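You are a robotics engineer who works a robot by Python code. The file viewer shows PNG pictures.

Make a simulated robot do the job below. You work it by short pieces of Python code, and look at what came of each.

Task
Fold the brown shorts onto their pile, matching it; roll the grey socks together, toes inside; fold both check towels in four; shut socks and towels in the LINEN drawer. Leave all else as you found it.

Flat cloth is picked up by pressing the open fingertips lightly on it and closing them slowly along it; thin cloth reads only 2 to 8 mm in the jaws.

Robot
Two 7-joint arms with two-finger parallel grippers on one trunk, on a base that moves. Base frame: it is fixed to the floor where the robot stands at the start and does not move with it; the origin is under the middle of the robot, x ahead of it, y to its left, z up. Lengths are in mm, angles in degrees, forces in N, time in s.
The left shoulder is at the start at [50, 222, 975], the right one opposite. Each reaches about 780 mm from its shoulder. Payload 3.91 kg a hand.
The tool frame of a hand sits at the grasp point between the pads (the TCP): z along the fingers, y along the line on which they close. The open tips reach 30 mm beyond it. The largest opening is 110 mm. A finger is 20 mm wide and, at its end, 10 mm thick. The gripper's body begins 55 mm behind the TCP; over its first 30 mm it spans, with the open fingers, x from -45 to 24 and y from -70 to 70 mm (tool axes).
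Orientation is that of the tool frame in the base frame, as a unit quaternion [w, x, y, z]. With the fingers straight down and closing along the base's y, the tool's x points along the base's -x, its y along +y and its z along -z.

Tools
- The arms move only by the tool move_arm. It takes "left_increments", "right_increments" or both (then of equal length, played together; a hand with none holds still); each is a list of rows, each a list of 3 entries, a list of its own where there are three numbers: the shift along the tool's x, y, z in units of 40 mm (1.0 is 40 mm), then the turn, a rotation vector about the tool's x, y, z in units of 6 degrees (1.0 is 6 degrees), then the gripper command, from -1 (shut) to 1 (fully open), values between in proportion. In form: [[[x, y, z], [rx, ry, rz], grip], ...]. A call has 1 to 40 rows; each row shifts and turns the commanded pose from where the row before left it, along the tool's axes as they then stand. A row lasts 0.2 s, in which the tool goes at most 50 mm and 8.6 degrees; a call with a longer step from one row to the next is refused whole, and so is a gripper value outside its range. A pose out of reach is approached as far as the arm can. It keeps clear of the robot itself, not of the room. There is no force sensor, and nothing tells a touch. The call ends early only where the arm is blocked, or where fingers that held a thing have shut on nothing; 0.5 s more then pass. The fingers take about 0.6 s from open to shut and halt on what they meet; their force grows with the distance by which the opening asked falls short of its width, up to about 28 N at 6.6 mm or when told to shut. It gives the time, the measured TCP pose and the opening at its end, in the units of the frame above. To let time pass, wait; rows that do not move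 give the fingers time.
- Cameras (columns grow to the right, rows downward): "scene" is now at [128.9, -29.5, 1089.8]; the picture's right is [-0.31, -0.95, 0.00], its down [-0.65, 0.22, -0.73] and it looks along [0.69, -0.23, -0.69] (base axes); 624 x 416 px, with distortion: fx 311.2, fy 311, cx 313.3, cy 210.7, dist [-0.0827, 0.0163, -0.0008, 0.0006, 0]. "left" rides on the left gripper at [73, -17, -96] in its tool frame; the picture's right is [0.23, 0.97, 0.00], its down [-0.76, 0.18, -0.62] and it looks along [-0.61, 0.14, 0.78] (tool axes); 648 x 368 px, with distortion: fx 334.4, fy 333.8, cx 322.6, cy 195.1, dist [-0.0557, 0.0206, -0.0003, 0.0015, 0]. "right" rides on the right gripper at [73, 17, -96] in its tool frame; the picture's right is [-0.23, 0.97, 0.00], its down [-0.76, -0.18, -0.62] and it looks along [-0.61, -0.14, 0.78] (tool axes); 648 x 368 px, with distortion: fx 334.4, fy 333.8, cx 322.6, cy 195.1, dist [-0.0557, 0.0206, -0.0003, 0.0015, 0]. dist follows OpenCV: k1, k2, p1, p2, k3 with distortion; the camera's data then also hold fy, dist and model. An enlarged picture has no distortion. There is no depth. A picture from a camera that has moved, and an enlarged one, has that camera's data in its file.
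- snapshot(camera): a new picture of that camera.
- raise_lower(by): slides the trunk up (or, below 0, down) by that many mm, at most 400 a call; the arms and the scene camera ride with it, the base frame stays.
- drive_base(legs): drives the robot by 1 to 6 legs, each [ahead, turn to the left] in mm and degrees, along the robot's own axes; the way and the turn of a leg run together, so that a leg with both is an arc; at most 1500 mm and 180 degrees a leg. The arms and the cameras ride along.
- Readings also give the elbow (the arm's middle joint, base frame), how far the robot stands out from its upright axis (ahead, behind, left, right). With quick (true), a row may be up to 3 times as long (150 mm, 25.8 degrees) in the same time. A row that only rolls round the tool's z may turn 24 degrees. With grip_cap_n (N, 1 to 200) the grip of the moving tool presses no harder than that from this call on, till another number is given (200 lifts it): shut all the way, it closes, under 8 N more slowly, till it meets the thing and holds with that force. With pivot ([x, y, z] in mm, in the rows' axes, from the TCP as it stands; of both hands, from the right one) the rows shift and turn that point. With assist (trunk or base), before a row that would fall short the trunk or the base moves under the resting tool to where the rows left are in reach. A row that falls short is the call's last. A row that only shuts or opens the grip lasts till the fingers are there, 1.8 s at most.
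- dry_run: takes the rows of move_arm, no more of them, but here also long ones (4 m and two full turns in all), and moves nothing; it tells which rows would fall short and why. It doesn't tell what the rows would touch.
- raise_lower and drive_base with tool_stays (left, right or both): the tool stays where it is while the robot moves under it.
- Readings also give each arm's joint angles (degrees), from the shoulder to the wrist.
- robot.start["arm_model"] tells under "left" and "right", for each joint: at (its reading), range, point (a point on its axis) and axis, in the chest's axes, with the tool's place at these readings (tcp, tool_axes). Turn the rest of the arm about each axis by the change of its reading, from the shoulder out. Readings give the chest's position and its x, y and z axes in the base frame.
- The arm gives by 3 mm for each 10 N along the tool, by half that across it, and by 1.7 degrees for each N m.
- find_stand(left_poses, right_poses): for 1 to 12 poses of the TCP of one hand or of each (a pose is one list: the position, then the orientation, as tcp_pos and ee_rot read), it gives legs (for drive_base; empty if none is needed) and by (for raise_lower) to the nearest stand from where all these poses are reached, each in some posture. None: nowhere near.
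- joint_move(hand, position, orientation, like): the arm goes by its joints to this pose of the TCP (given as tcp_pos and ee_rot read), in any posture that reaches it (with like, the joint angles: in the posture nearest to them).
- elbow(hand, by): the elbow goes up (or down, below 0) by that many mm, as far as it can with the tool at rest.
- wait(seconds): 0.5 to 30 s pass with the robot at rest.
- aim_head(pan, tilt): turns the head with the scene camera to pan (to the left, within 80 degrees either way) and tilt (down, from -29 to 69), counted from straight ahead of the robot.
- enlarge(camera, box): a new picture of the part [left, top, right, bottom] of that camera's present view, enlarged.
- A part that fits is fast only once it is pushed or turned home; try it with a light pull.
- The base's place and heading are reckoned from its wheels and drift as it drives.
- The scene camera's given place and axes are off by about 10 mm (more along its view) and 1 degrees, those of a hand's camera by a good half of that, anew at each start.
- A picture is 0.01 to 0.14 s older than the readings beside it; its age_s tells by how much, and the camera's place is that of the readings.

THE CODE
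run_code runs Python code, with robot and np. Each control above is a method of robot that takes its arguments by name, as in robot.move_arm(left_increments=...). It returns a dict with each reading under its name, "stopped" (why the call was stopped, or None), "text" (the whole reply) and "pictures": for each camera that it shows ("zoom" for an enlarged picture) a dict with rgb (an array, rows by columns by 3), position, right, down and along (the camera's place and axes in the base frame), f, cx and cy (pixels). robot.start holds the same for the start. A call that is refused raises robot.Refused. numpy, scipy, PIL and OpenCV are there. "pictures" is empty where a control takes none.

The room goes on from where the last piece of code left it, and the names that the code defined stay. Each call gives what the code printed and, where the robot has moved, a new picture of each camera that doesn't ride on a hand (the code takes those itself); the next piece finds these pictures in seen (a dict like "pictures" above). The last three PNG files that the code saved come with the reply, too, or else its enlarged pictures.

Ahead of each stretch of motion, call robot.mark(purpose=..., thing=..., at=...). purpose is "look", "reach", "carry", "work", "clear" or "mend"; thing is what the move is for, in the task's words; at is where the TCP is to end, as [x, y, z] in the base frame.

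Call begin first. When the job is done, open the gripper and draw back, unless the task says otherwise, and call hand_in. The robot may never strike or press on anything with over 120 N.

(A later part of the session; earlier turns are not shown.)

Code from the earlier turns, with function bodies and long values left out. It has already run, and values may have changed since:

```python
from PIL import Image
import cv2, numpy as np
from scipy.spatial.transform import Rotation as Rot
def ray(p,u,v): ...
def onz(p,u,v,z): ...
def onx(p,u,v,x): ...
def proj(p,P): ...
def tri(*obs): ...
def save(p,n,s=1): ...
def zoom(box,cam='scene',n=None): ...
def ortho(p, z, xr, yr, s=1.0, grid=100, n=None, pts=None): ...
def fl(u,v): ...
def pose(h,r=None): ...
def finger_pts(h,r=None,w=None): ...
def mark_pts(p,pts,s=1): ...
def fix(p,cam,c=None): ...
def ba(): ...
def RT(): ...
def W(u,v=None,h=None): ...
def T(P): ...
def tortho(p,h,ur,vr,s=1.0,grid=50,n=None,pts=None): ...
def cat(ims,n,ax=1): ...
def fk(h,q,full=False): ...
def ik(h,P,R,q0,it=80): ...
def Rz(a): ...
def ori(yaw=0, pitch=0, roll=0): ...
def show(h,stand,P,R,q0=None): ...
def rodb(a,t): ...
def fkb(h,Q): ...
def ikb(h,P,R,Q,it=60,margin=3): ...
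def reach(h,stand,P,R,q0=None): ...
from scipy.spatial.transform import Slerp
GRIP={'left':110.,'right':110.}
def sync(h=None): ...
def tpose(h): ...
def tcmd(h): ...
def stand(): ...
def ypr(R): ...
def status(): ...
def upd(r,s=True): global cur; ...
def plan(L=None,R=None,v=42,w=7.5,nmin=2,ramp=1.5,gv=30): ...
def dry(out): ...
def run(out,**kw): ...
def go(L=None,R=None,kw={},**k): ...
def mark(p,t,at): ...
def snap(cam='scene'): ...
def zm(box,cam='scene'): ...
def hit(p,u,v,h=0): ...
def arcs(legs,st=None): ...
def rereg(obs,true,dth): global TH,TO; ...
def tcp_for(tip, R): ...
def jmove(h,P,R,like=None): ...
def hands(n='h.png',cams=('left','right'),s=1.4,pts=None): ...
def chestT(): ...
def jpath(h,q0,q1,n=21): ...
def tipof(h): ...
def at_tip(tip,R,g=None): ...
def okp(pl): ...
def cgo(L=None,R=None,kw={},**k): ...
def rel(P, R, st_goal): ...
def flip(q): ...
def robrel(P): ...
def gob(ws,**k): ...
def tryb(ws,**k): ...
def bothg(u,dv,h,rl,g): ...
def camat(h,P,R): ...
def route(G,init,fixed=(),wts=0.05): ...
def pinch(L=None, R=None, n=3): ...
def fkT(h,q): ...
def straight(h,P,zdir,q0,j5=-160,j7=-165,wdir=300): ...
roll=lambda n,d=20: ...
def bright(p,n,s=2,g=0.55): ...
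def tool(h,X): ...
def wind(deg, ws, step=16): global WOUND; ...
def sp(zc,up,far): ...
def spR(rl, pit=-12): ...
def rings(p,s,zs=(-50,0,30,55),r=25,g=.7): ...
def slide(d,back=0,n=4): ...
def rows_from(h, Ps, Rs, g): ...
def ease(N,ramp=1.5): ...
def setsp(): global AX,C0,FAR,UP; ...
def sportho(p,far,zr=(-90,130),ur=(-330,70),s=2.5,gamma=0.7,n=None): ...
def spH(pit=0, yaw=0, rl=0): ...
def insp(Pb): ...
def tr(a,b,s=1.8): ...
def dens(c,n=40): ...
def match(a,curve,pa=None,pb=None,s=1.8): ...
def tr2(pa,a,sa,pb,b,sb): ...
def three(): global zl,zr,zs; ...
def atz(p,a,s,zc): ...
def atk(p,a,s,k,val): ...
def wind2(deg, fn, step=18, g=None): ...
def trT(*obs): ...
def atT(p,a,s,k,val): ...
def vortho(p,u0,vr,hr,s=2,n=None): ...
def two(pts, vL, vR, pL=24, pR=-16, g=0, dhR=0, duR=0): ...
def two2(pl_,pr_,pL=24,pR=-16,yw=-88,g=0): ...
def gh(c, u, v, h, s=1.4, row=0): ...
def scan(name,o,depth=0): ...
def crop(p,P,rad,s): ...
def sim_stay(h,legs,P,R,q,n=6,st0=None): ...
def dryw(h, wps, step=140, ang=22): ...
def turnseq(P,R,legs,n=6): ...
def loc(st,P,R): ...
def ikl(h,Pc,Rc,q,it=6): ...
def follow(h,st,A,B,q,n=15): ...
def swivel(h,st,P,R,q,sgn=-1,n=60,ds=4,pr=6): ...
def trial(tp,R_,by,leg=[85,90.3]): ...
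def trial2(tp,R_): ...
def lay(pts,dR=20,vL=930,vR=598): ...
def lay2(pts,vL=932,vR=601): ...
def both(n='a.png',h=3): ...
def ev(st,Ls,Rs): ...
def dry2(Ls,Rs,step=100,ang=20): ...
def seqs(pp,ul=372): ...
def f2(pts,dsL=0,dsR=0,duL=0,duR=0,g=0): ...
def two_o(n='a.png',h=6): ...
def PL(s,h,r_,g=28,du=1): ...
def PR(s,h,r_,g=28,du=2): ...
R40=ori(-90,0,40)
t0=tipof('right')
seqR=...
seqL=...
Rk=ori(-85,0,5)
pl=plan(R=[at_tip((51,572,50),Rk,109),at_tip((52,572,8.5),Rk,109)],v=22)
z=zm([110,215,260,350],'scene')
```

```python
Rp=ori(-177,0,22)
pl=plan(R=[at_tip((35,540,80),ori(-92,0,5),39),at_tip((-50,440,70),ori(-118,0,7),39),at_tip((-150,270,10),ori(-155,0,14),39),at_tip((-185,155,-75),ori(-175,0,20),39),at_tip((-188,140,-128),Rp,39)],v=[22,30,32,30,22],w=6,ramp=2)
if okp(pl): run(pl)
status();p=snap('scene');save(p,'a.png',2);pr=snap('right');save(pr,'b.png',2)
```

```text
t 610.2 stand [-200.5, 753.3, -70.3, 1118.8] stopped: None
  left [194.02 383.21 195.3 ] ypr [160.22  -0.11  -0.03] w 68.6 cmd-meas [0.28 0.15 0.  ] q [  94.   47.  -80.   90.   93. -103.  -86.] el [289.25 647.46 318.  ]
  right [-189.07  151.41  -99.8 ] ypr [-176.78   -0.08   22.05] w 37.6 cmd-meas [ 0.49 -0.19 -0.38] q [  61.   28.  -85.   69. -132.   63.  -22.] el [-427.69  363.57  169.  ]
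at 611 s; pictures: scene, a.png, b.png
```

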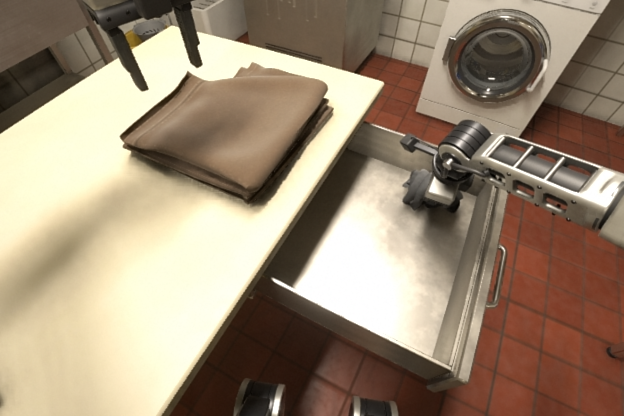

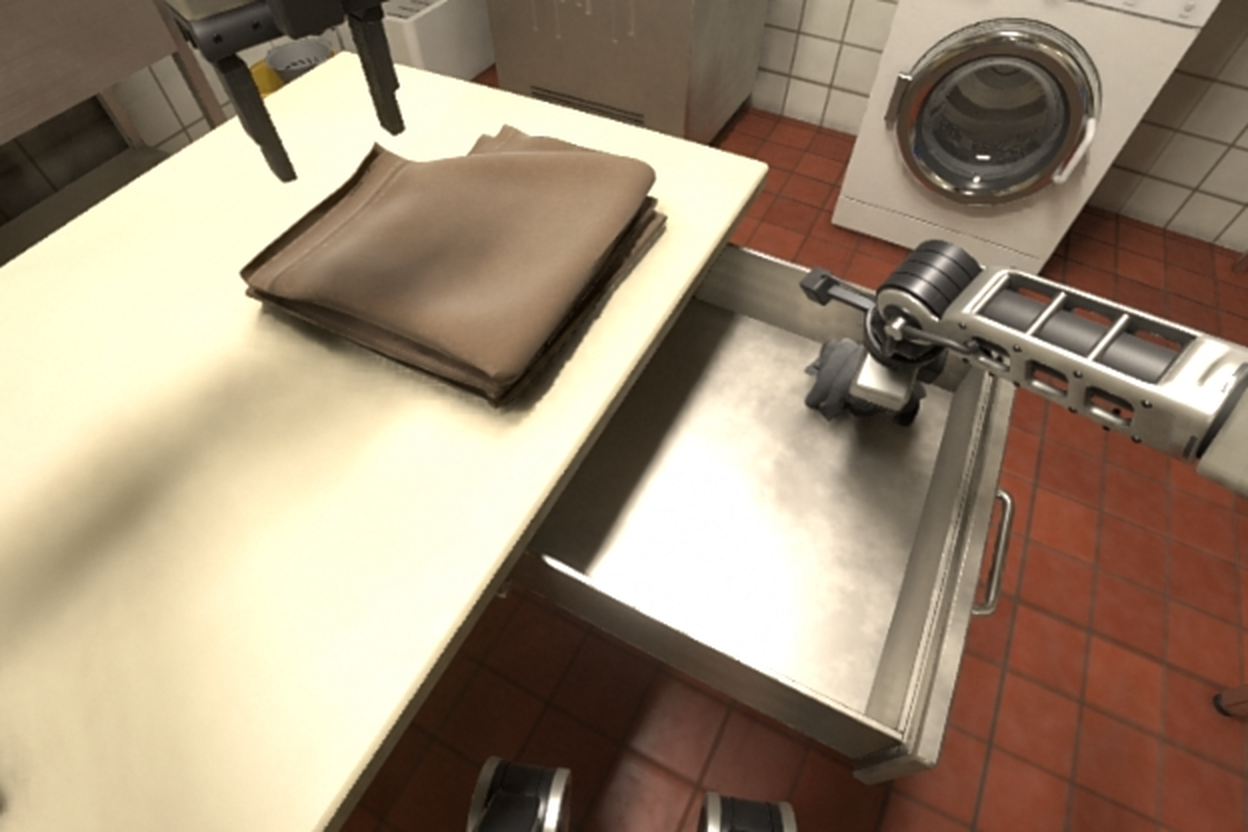

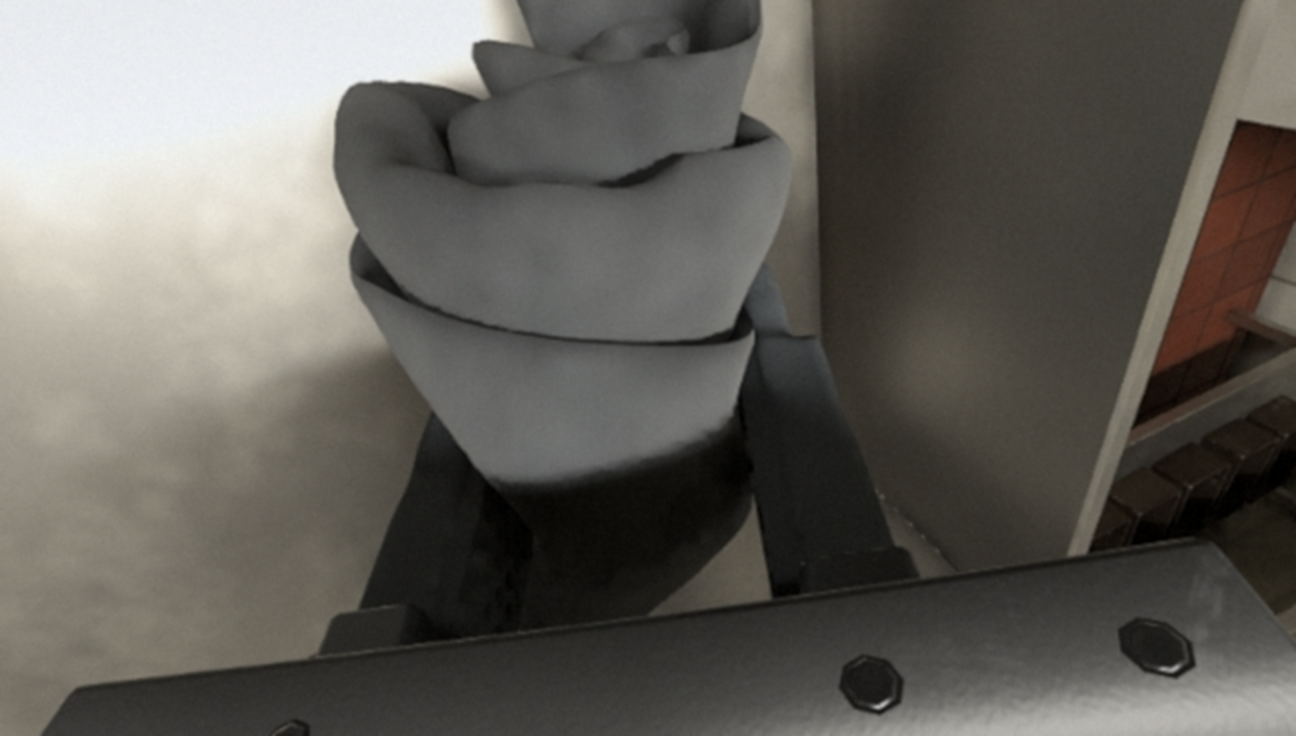

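```python
for hh in (-155,-160,-165,-170): print(hh,atT(pr,(818,200),2,2,hh),atT(p,(745,316),2,2,hh),atT(p,(810,339),2,2,hh))
for hh in (-60,-65,-70): print('rim',hh,atT(pr,(1165,250),2,2,hh),atT(p,(760,256),2,2,hh))
```

```text
-155 [-189.   76. -155.] [ -29.   83. -155.] [-112.   81. -155.]
-160 [-192.   72. -160.] [ -28.   78. -160.] [-112.   76. -160.]
-165 [-194.   69. -165.] [ -27.   73. -165.] [-111.   71. -165.]
-170 [-197.   66. -170.] [ -26.   68. -170.] [-111.   66. -170.]
rim -60 [-164.   85.  -60.] [-31.  83. -60.]
rim -65 [-169.   77.  -65.] [-30.  77. -65.]
rim -70 [-174.   68.  -70.] [-29.  71. -70.]
at 611 s; pictures: none, as the robot has not moved
```

```python
go(R=[at_tip((-188,140,-146),Rp,39)],v=9);status()
mark('clear','grey socks',(-185,190,0))
Rq=ori(-177,0,16)
go(R=[at_tip((-188,143,-138),Rq,92)],gv=10,ramp=0.5)
pr=snap('right');save(pr,'b.png',2)
pl=plan(R=[at_tip((-188,160,-75),Rq,96),at_tip((-190,215,20),ori(-165,0,10),80)],v=[20,30])
if okp(pl): run(pl)
status();p=snap('scene');save(p,'a.png',2);pr=snap('right');save(pr,'c.png',2)
```

```text
t 611.8 stand [-200.5, 753.3, -70.3, 1118.8] stopped: None
  left [194.12 383.23 195.3 ] ypr [160.22  -0.11  -0.03] w 68.6 cmd-meas [0.18 0.13 0.  ] q [  94.   47.  -80.   90.   93. -103.  -86.] el [289.25 647.46 318.  ]
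  right [-188.73  150.66 -117.5 ] ypr [-176.78   -0.08   22.05] w 37.6 cmd-meas [ 0.15  0.56 -0.68] q [  60.   26.  -86.   65. -133.   60.  -22.] el [-421.16  366.78  161.  ]
t 615.8 stand [-200.5, 753.3, -70.3, 1118.8] stopped: None
  left [194.12 383.23 195.3 ] ypr [160.22  -0.11  -0.03] w 68.6 cmd-meas [0.18 0.13 0.  ] q [  94.   47.  -80.   90.   93. -103.  -86.] el [289.25 647.46 318.  ]
  right [-191.93  220.1    50.3 ] ypr [-165.14    0.18   10.1 ] w 81.8 cmd-meas [ 0.58 -0.07 -0.76] q [  74.   38.  -79.   94. -112.   87.  -30.] el [-471.9   349.48  232.  ]
at 616 s; pictures: scene, b.png, a.png, c.png
```

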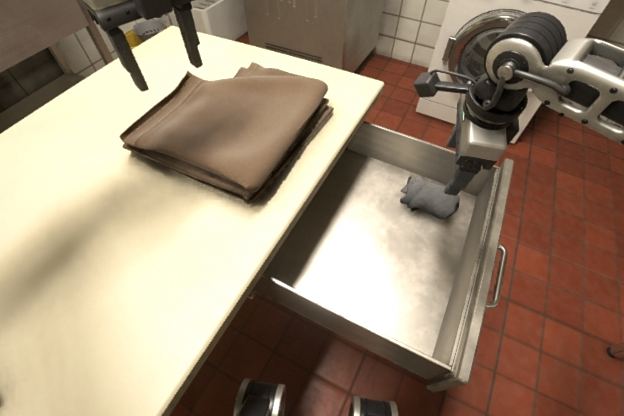

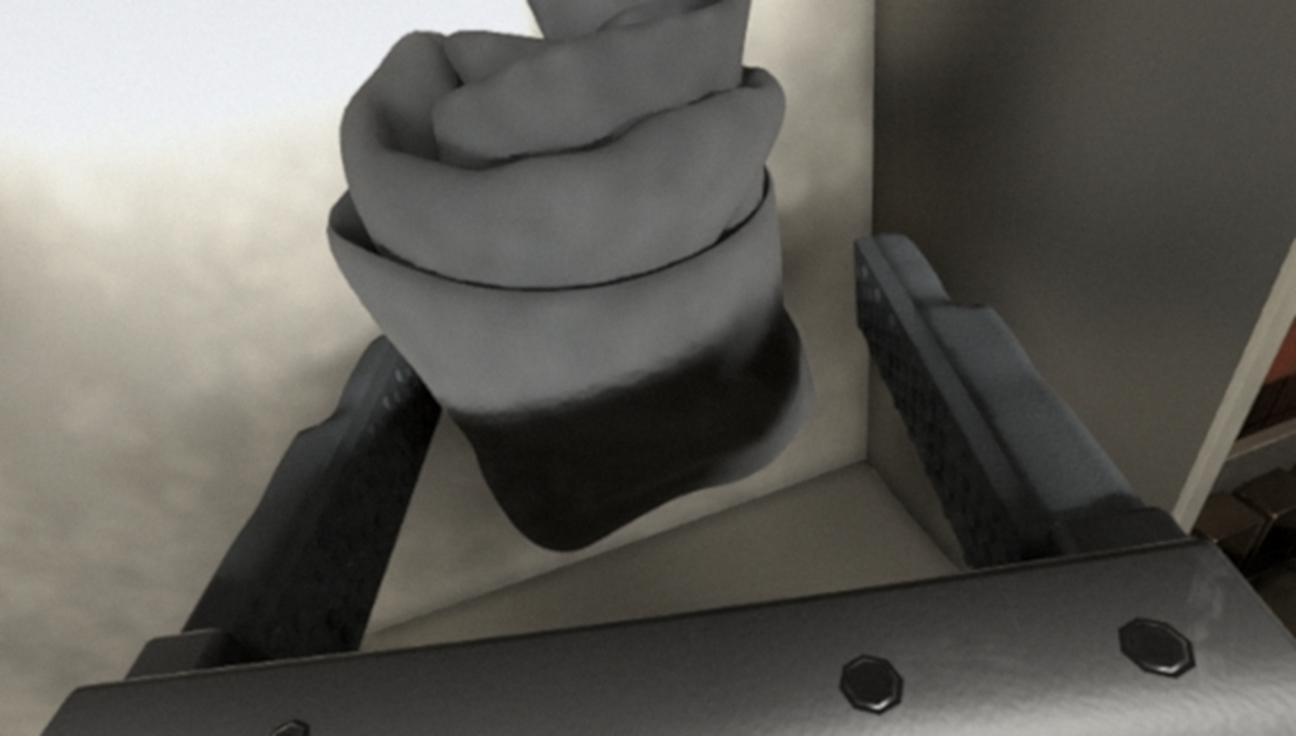

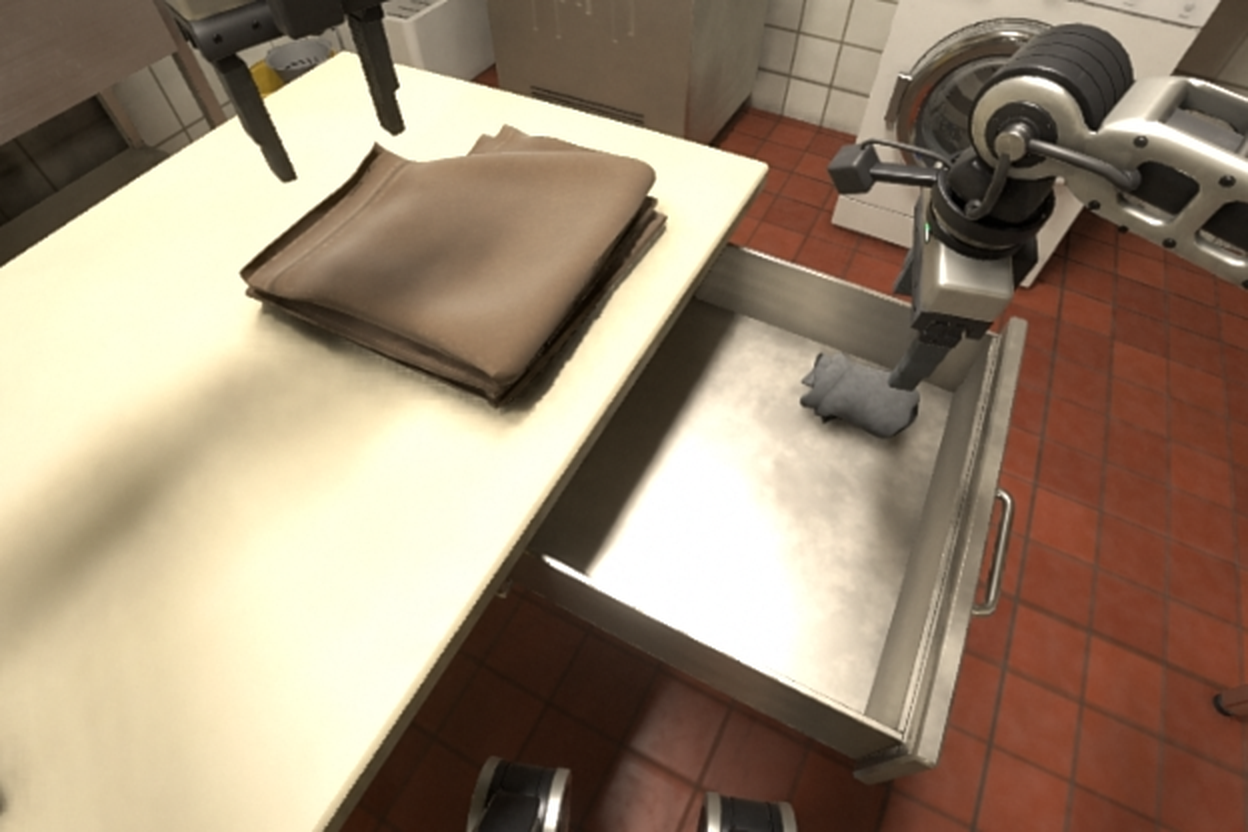

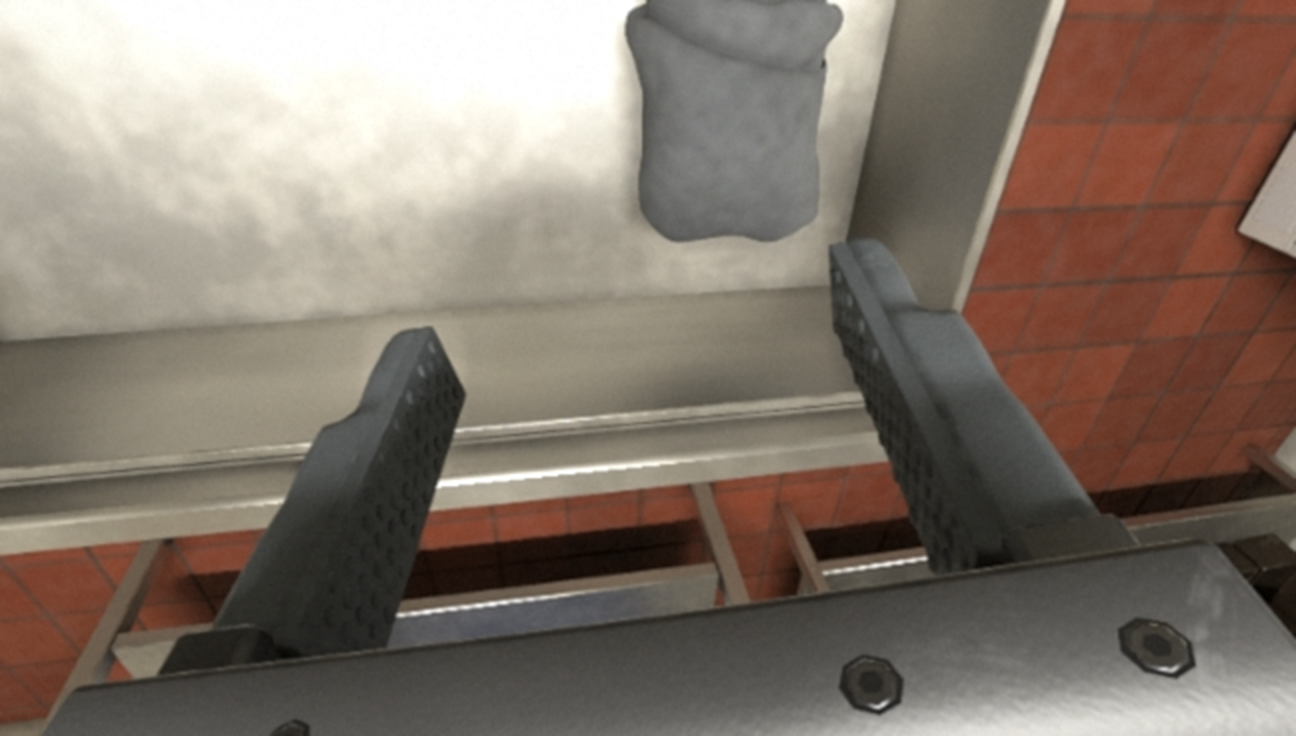

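```python
tortho(p,-150,(-330,50),(30,530),2,50,n='b.png')
G2=np.array([-200.5,753.3,-12.])
RL=ori(175.5,-24,-8);RR=ori(-4.5,8,8)
wl=rel(*at_tip((392,790,125),RL)[:2],G2);wr=rel(*at_tip((192,790,125),RR)[:2],G2)
print(wl[0].round(),wr[0].round())
mark('reach','red check towel',(290,798,35))
pl=plan(L=[((wl[0]+tcmd('left')[0])/2+[0,0,10],Slerp([0,1],Rot.from_matrix([tcmd('left')[1],wl[1]]))(0.5).as_matrix(),55),(wl[0],wl[1],42)],
        R=[(np.array([-140,340,150.]),ori(-115,4,9),60),(wr[0],wr[1],42)],v=40,w=8)
if okp(pl):
    run(pl)
    r=robot.drive_base(legs=[[0,58.3]]);print(r['stopped']);upd(r,True)
status();p=snap('scene');save(p,'a.png',2)
```

```text
[133. 278. 152.] [ 31. 440. 154.]
None
t 622.4 stand [-205.0, 750.7, -12.3, 1118.8] stopped: None
  left [377.59 783.43 151.7 ] ypr [175.19 -24.19  -7.86] w 41.6 cmd-meas [0. 0. 0.] q [  92.   30.  -89.   88.   67.  -89. -117.] el [ 182.42 1030.67  310.  ]
  right [185.39 784.17 154.4 ] ypr [-5.03  7.98  7.91] w 42.6 cmd-meas [0. 0. 0.] q [ 88.  -1. -80.  93. -99.  92. -94.] el [ 93.35 483.11 290.  ]
at 622 s; pictures: scene, b.png, a.png
```

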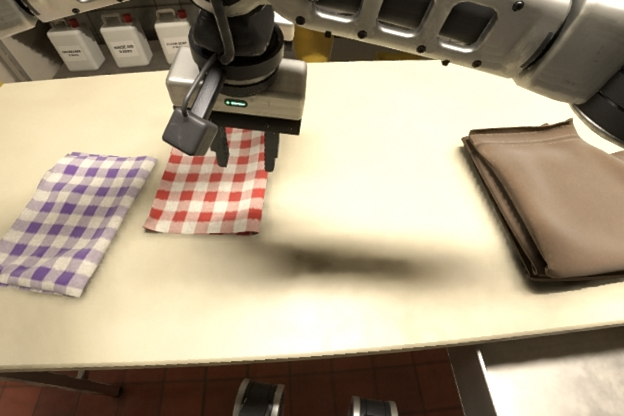

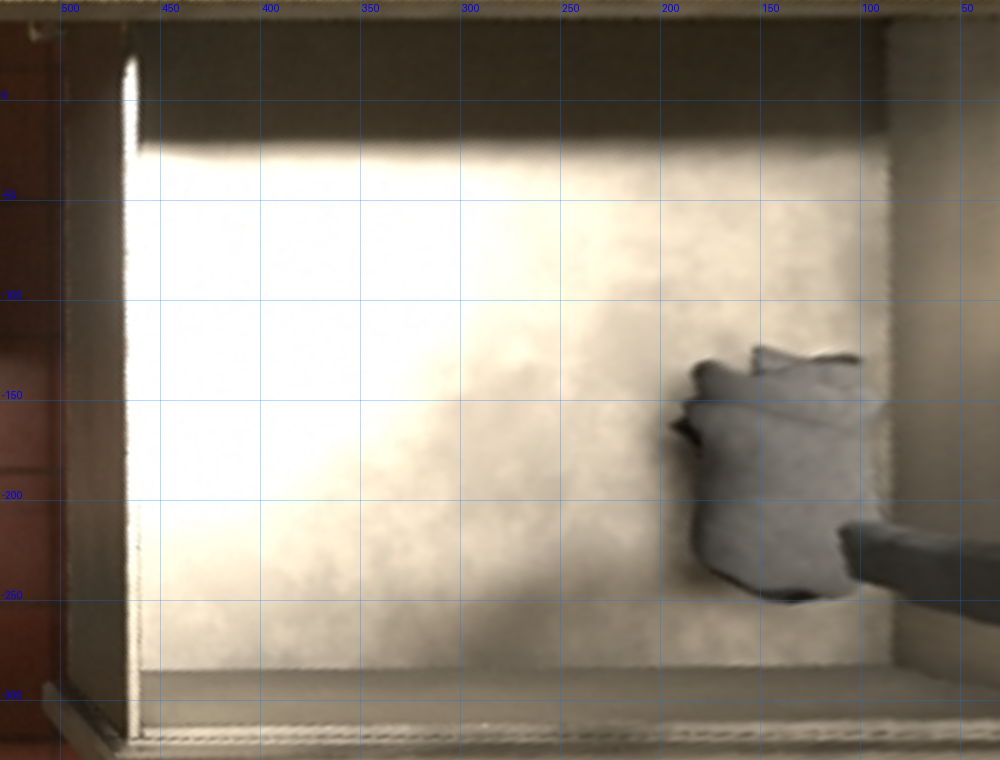

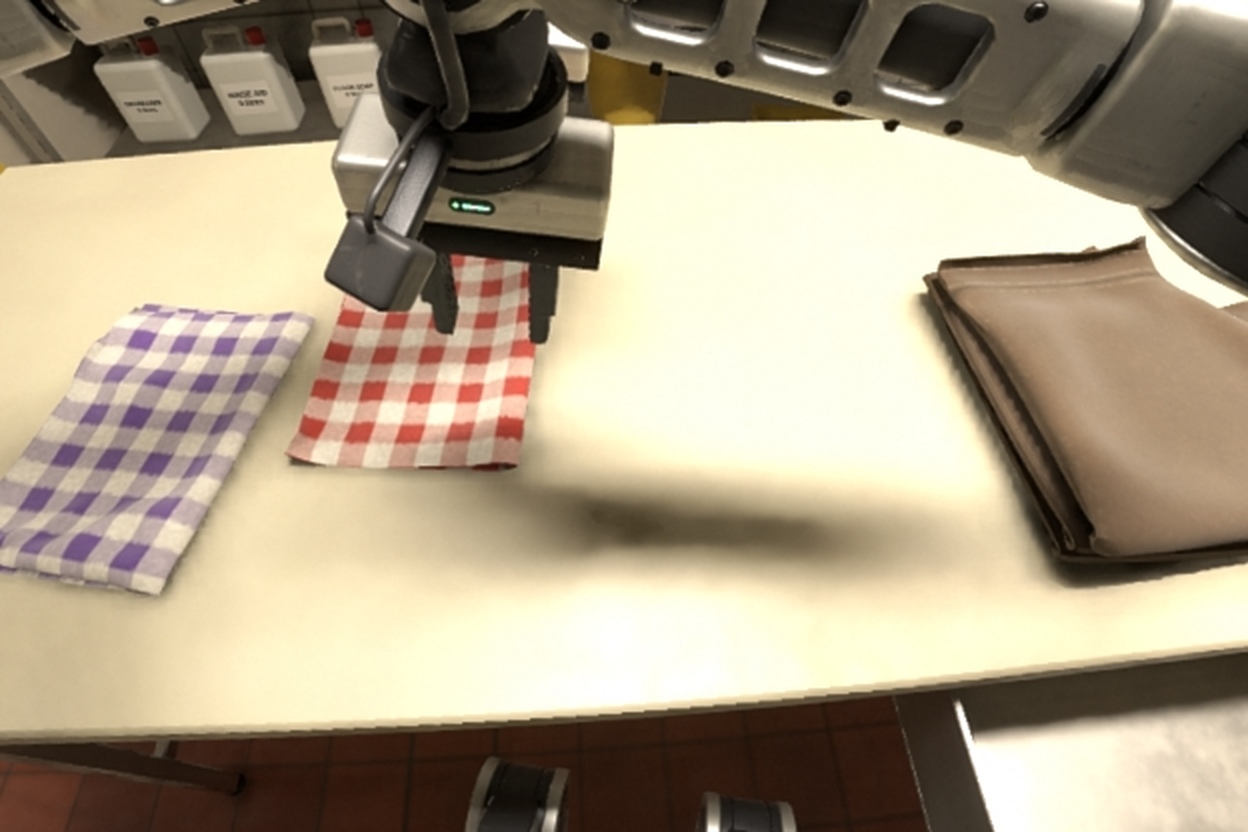

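```python
def two_o(ur1,ur2,vr,n='a.png',h=6,s=4):
    a=tortho(snap('left'),h,ur1,vr,s,10);b=tortho(snap('right'),h,ur2,vr,s,10)
    im=Image.new('RGB',(a.width,a.height+b.height));im.paste(a,(0,0));im.paste(b,(0,a.height));im.save(n)
two_o((320,440),(145,265),(720,980),h=7)
ps=hands('b.png',['left','right'],2)
```

```text
at 622 s; pictures: a.png, b.png
```

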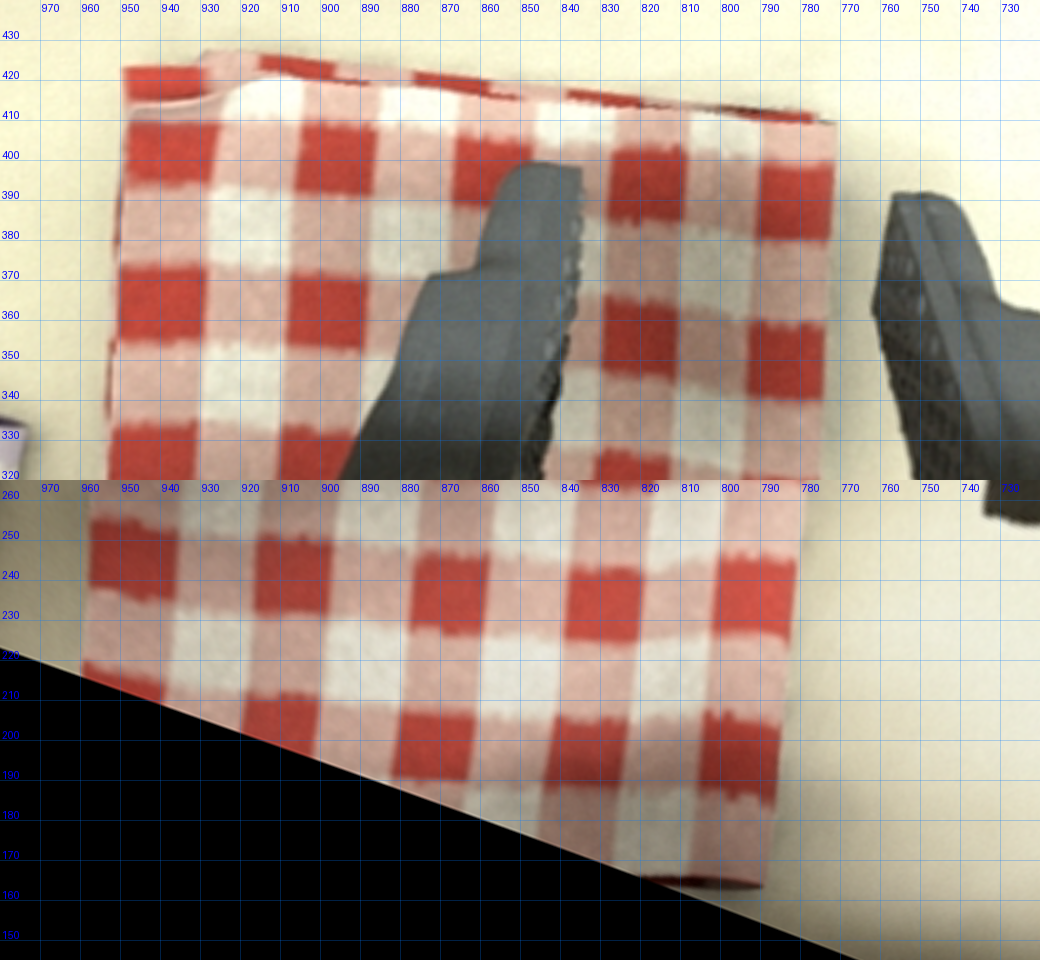

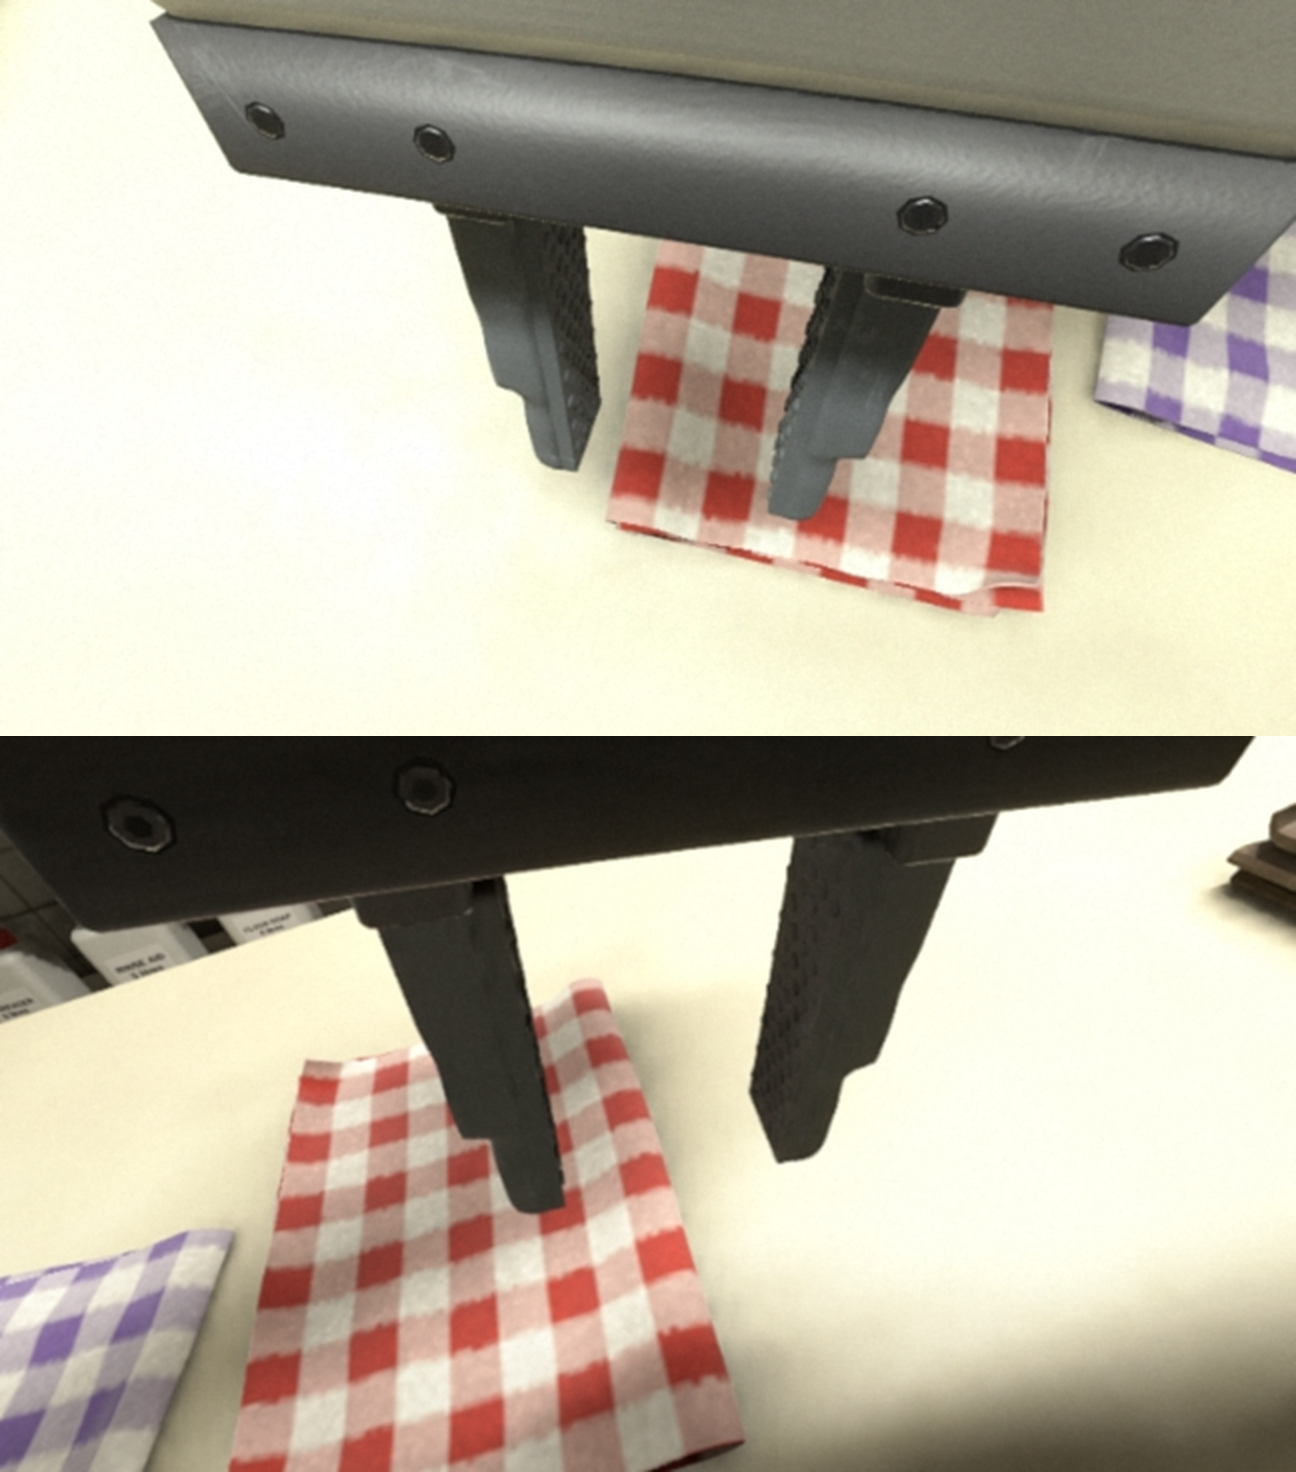

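```python
ax=np.array([0.077,0.997,0]);RL=ori(175.5,-24,-10);RR=ori(-4.5,8,10)
gl=np.array([383,773,7.2])+14*ax;gr=np.array([191,787.5,4.5])+14*ax
pl=plan(L=[at_tip(gl+[0,0,30],RL,40),at_tip(gl,RL,40)],R=[at_tip(gr+[0,0,30],RR,40),at_tip(gr,RR,40)],v=[32,11])
if okp(pl): run(pl)
status();ps=hands('a.png',['left','right'],1.5)
pinch(L=11*ax,R=11*ax,n=5);status()
ps=hands('b.png',['left','right'],1.5)
```

```text
t 624.1 stand [-205.0, 750.8, -12.3, 1119.0] stopped: None
  left [371.06 783.57  35.9 ] ypr [175.36 -24.2   -9.82] w 41.2 cmd-meas [ 0.48 -0.4  -1.71] q [  81.   28.  -94.   86.   56.  -80. -111.] el [ 180.89 1022.26  255.  ]
  right [187.53 797.66  35.9 ] ypr [-4.57  7.89  9.84] w 39.6 cmd-meas [-0.02 -1.02 -2.14] q [  76.   -1.  -91.   90. -110.   79.  -95.] el [ 86.2  488.93 229.  ]
t 625.8 stand [-205.0, 750.7, -12.3, 1118.7] stopped: None
  left [372.49 794.19  34.4 ] ypr [175.56 -24.    -9.76] w 11.2 cmd-meas [-0.11 -0.05 -0.21] q [  81.   30.  -94.   87.   56.  -80. -112.] el [ 179.29 1031.12  255.  ]
  right [188.68 807.63  34.  ] ypr [-4.55  7.85 10.18] w 12.5 cmd-meas [-0.32 -0.02 -0.24] q [  76.   -3.  -91.   88. -110.   78.  -95.] el [ 86.75 497.16 228.  ]
at 626 s; pictures: scene, a.png, b.png
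```

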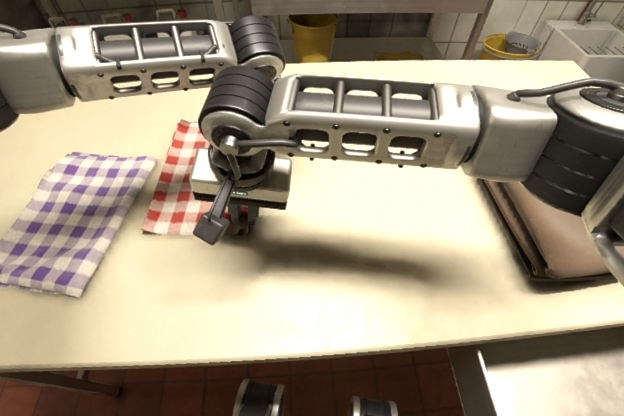

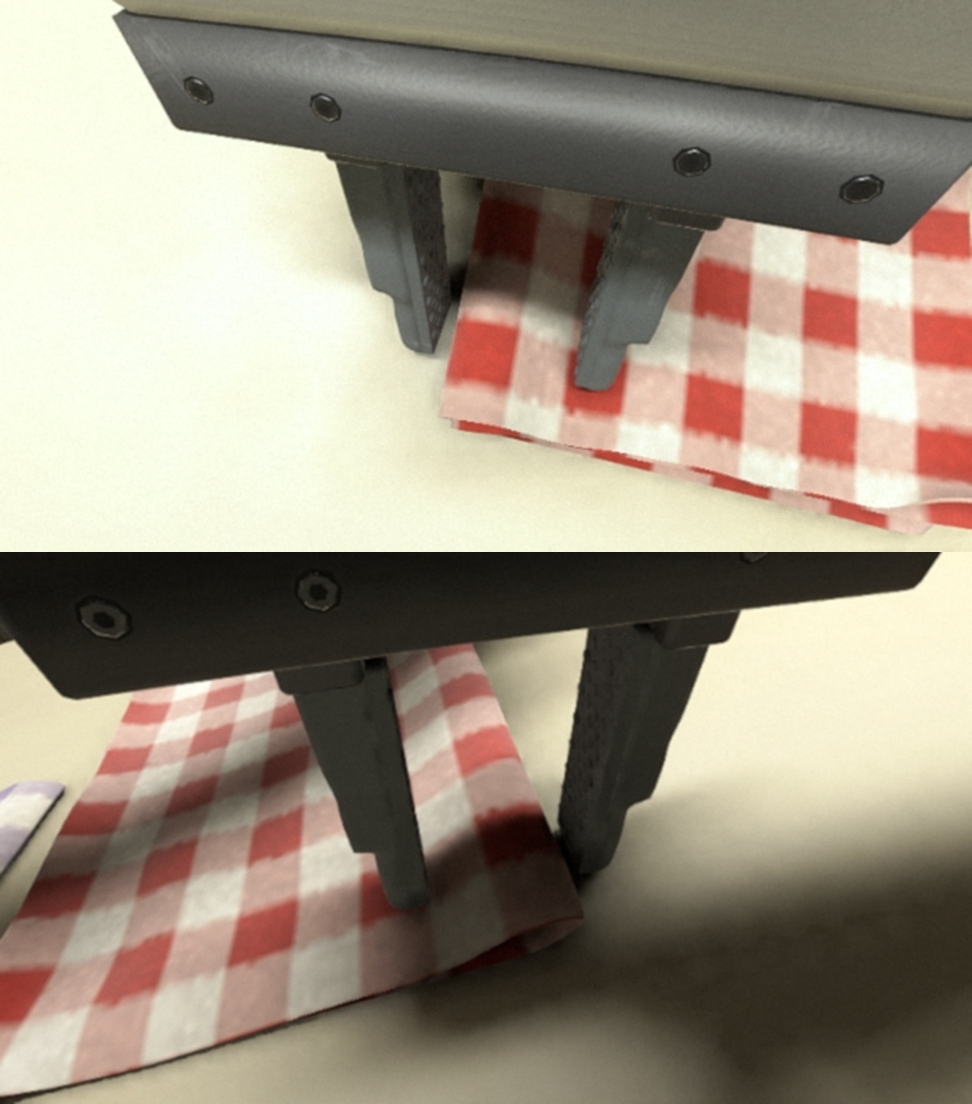

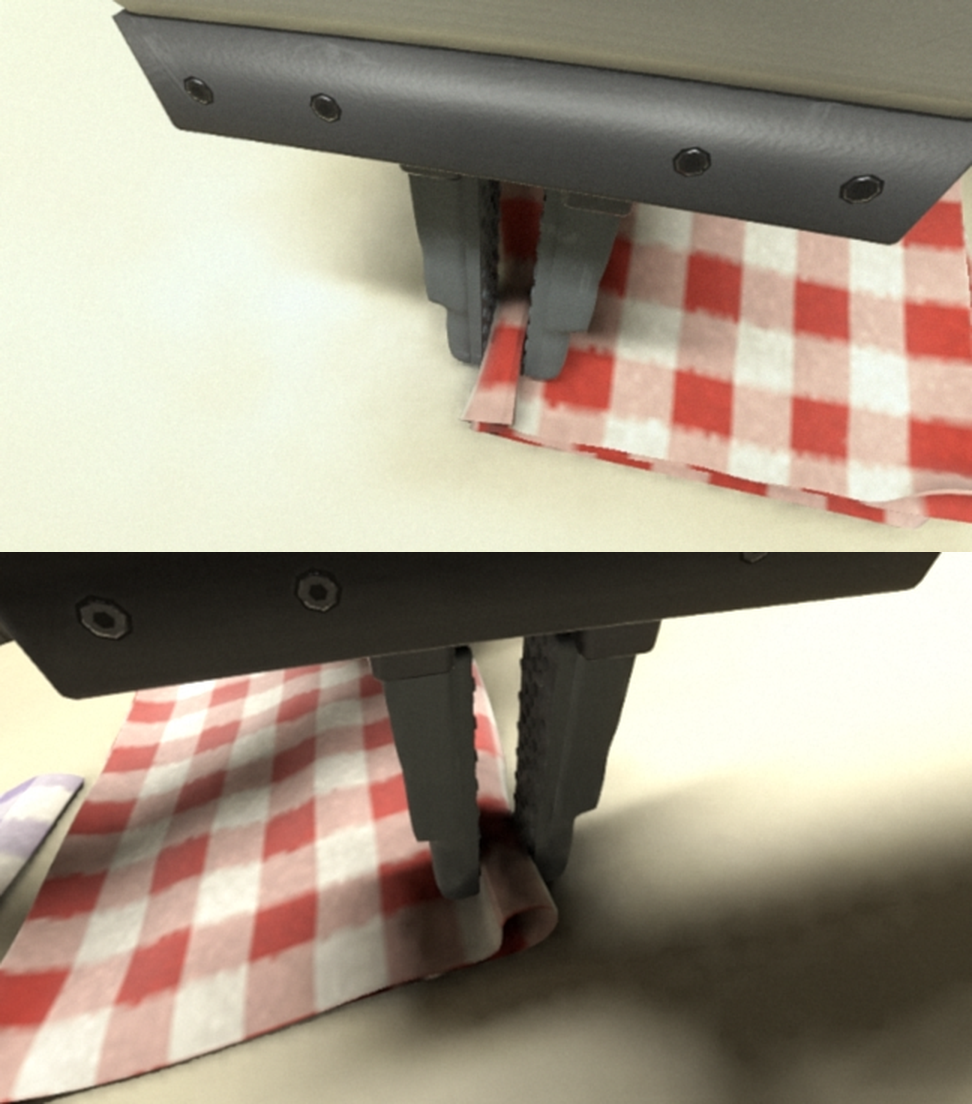

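```python
mark('carry','red check towel',(-100,338,-120))
G3=np.array([-205,751,-90.]);tl=tipof('left');tr=tipof('right');SP=np.linalg.norm((tl-tr)[:2]);print(SP)
DL=lambda u,h,r_=0,v=434,g=0,p_=-24:at_tip((u,v-SP,h),ori(90,p_,-r_),g)
DR=lambda u,h,r_=0,v=434,g=0,p_=4:at_tip((u,v,h),ori(-90,p_,r_),g)
wl=rel(*DL(-150,255,v=425)[:2],G3);wr=rel(*DR(-150,255,v=425)[:2],G3);print(wl[0].round(),wr[0].round())
pl=plan(L=[at_tip(tl+[0,3,14],RL,0),at_tip(tl+[0,15,90],ori(175.5,-24,-4),0),at_tip(tl+[-5,10,180],ori(174,-24,0),0)],
        R=[at_tip(tr+[0,3,14],RR,0),at_tip(tr+[0,15,92],ori(-4.5,8,4),0),at_tip(tr+[-5,14,183],ori(-6,6,0),0)],v=[12,24,26])
if okp(pl): run(pl)
status();ps=hands('b.png',['left','right'],1.5);p=snap('scene');save(p,'a.png',2)
```

```text
192.4010825332744
[301. 697. 282.] [123. 735. 285.]
t 628.4 stand [-205.0, 750.7, -12.3, 1118.0] stopped: None
  left [367.68 809.58 214.4 ] ypr [174.15 -23.89   0.  ] w 11.2 cmd-meas [ 0.2  -0.43  0.4 ] q [  97.   38.  -83.   93.   75.  -90. -120.] el [ 166.9  1071.56  330.  ]
  right [185.   827.39 218.1 ] ypr [-5.75  6.    0.15] w 12.5 cmd-meas [ 0.05 -0.52 -0.52] q [102. -14. -81.  75. -86.  98. -97.] el [ 88.6 554.4 361. ]
at 630 s; pictures: scene, b.png, a.png
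```

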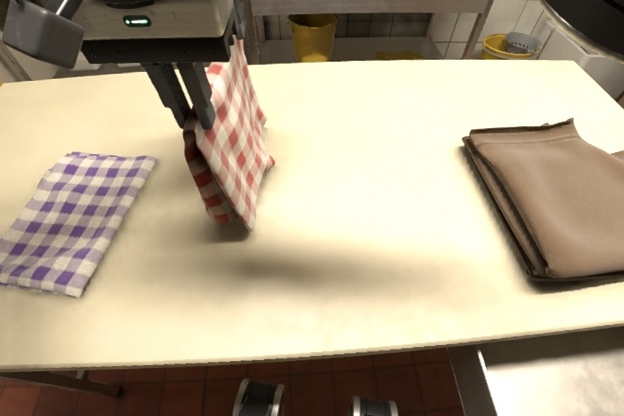

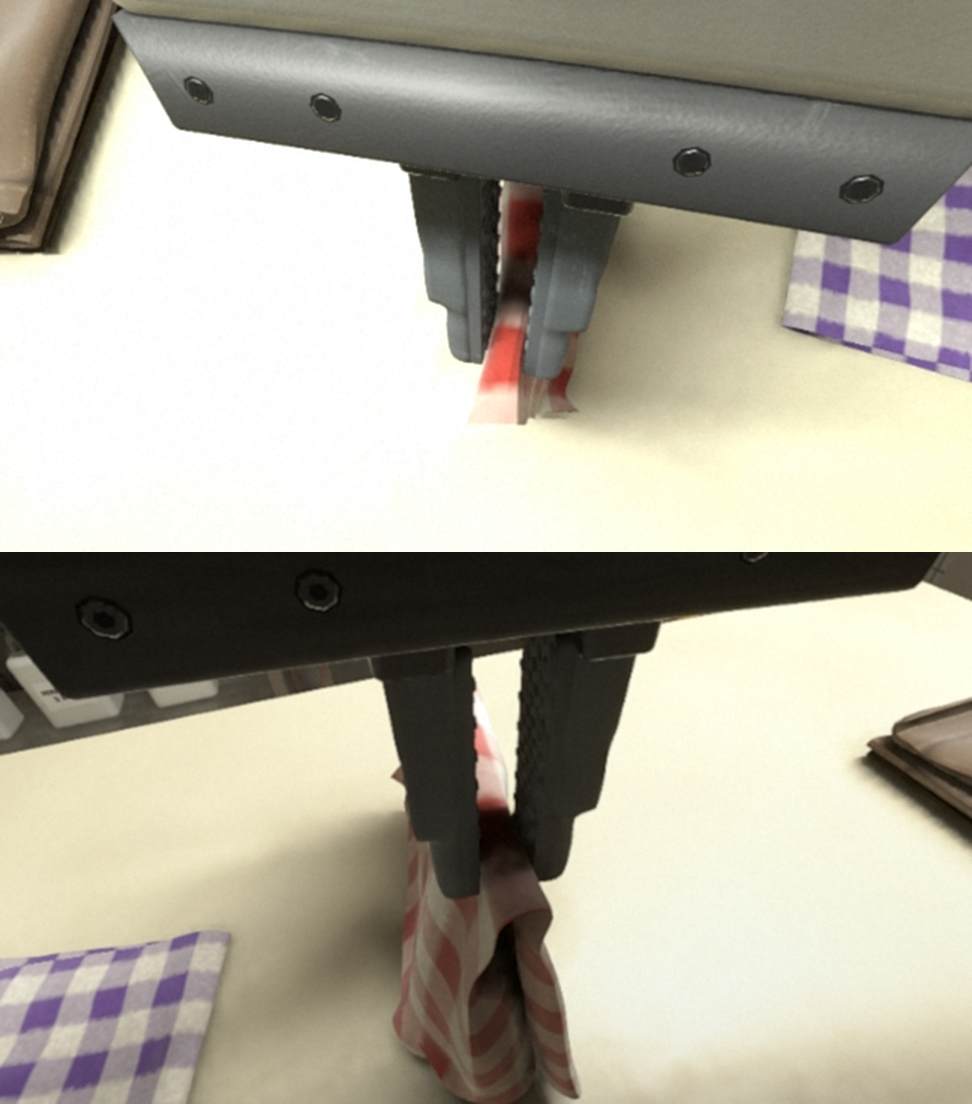

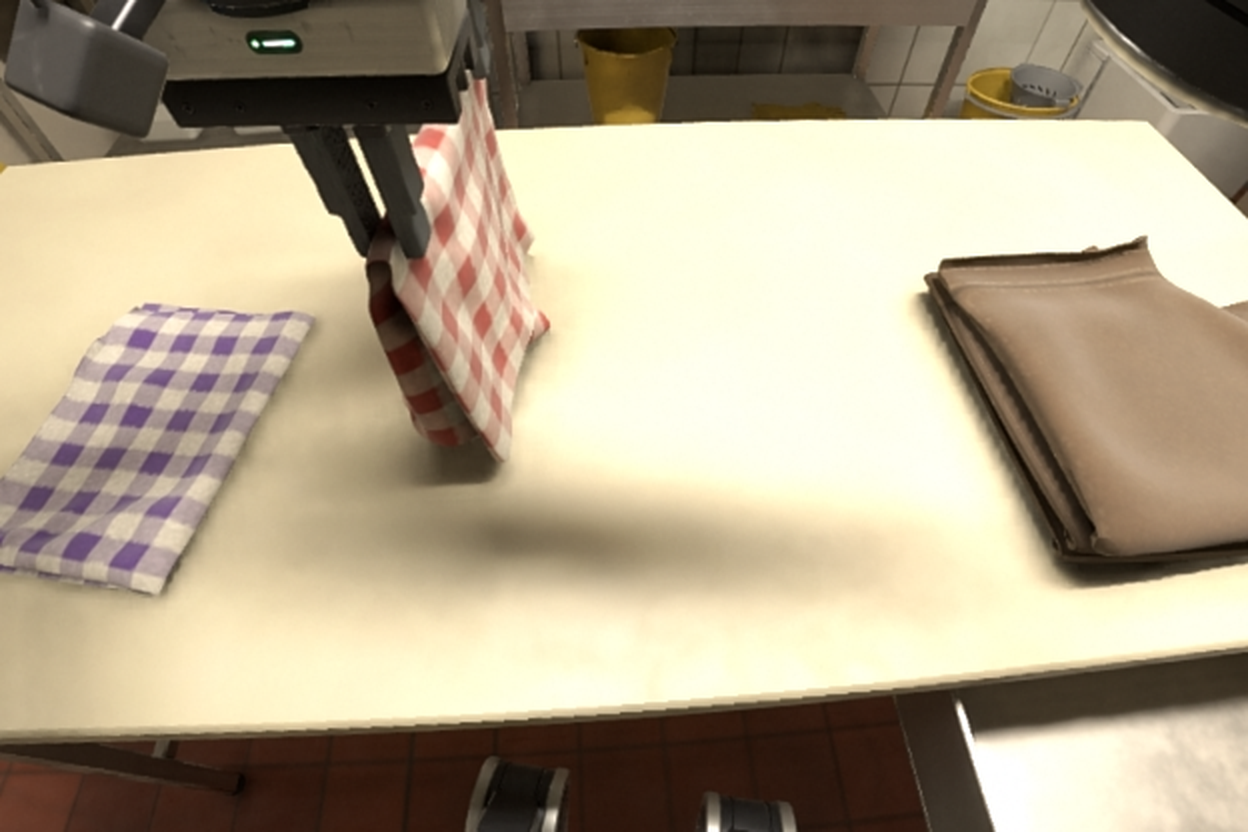

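```python
SP=194.5
def dpts(pts,v=432,g=0): return [DL(u,h+1,r_,v,g) for u,h,r_ in pts],[DR(u,h,r_,v,g) for u,h,r_ in pts]
Ls,Rs=dpts([(-50,250,4),(-38,20,6),(-60,0,5),(-110,-35,0),(-170,-92,-6),(-225,-146,-10),(-240,-146,-12)])
Lr=[rel(w[0],w[1],G3)+(0,) for w in Ls];Rr=[rel(w[0],w[1],G3)+(0,) for w in Rs]
print(dry2(Lr,Rr));print(Lr[0][0].round(),Rr[0][0].round())
```

```text
([1, 4, 5, 6, 7, 8, 9], 'every row is in reach')
[317. 793. 278.] [137. 833. 280.]
at 630 s; pictures: scene
```

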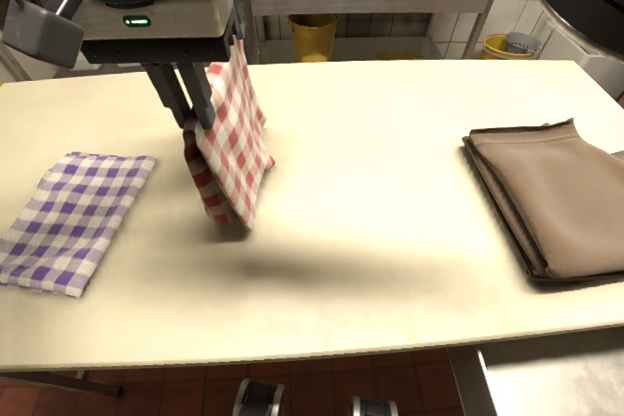

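```python
pl=plan(L=[Lr[0]],R=[Rr[0]],v=24)
if okp(pl):
    run(pl)
    r=robot.drive_base(legs=[[0,-77.7]]);print(r['stopped']);upd(r,True);GRIP['left']=GRIP['right']=0
status();p=snap('scene');save(p,'a.png',2)
tortho(p,-65,(-380,150),(0,620),1.6,50,n='b.png');ps=hands('c.png',['left','right'],1.5)
```

```text
None
t 635.2 stand [-201.2, 750.8, -89.4, 1118.7] stopped: None
  left [-44.03 255.25 278.1 ] ypr [ 90.52 -23.77  -3.88] w 11.2 cmd-meas [0. 0. 0.] q [ 104.   36.  -79.   99.   81.  -99. -121.] el [183.85 465.92 364.  ]
  right [-46.97 439.16 279.9 ] ypr [-89.2    3.98   3.99] w 3.3 cmd-meas [0. 0. 0.] q [113. -11. -79.  81. -73.  96. -84.] el [-343.18  435.74  414.  ]
at 638 s; pictures: scene, a.png, b.png, c.png
```

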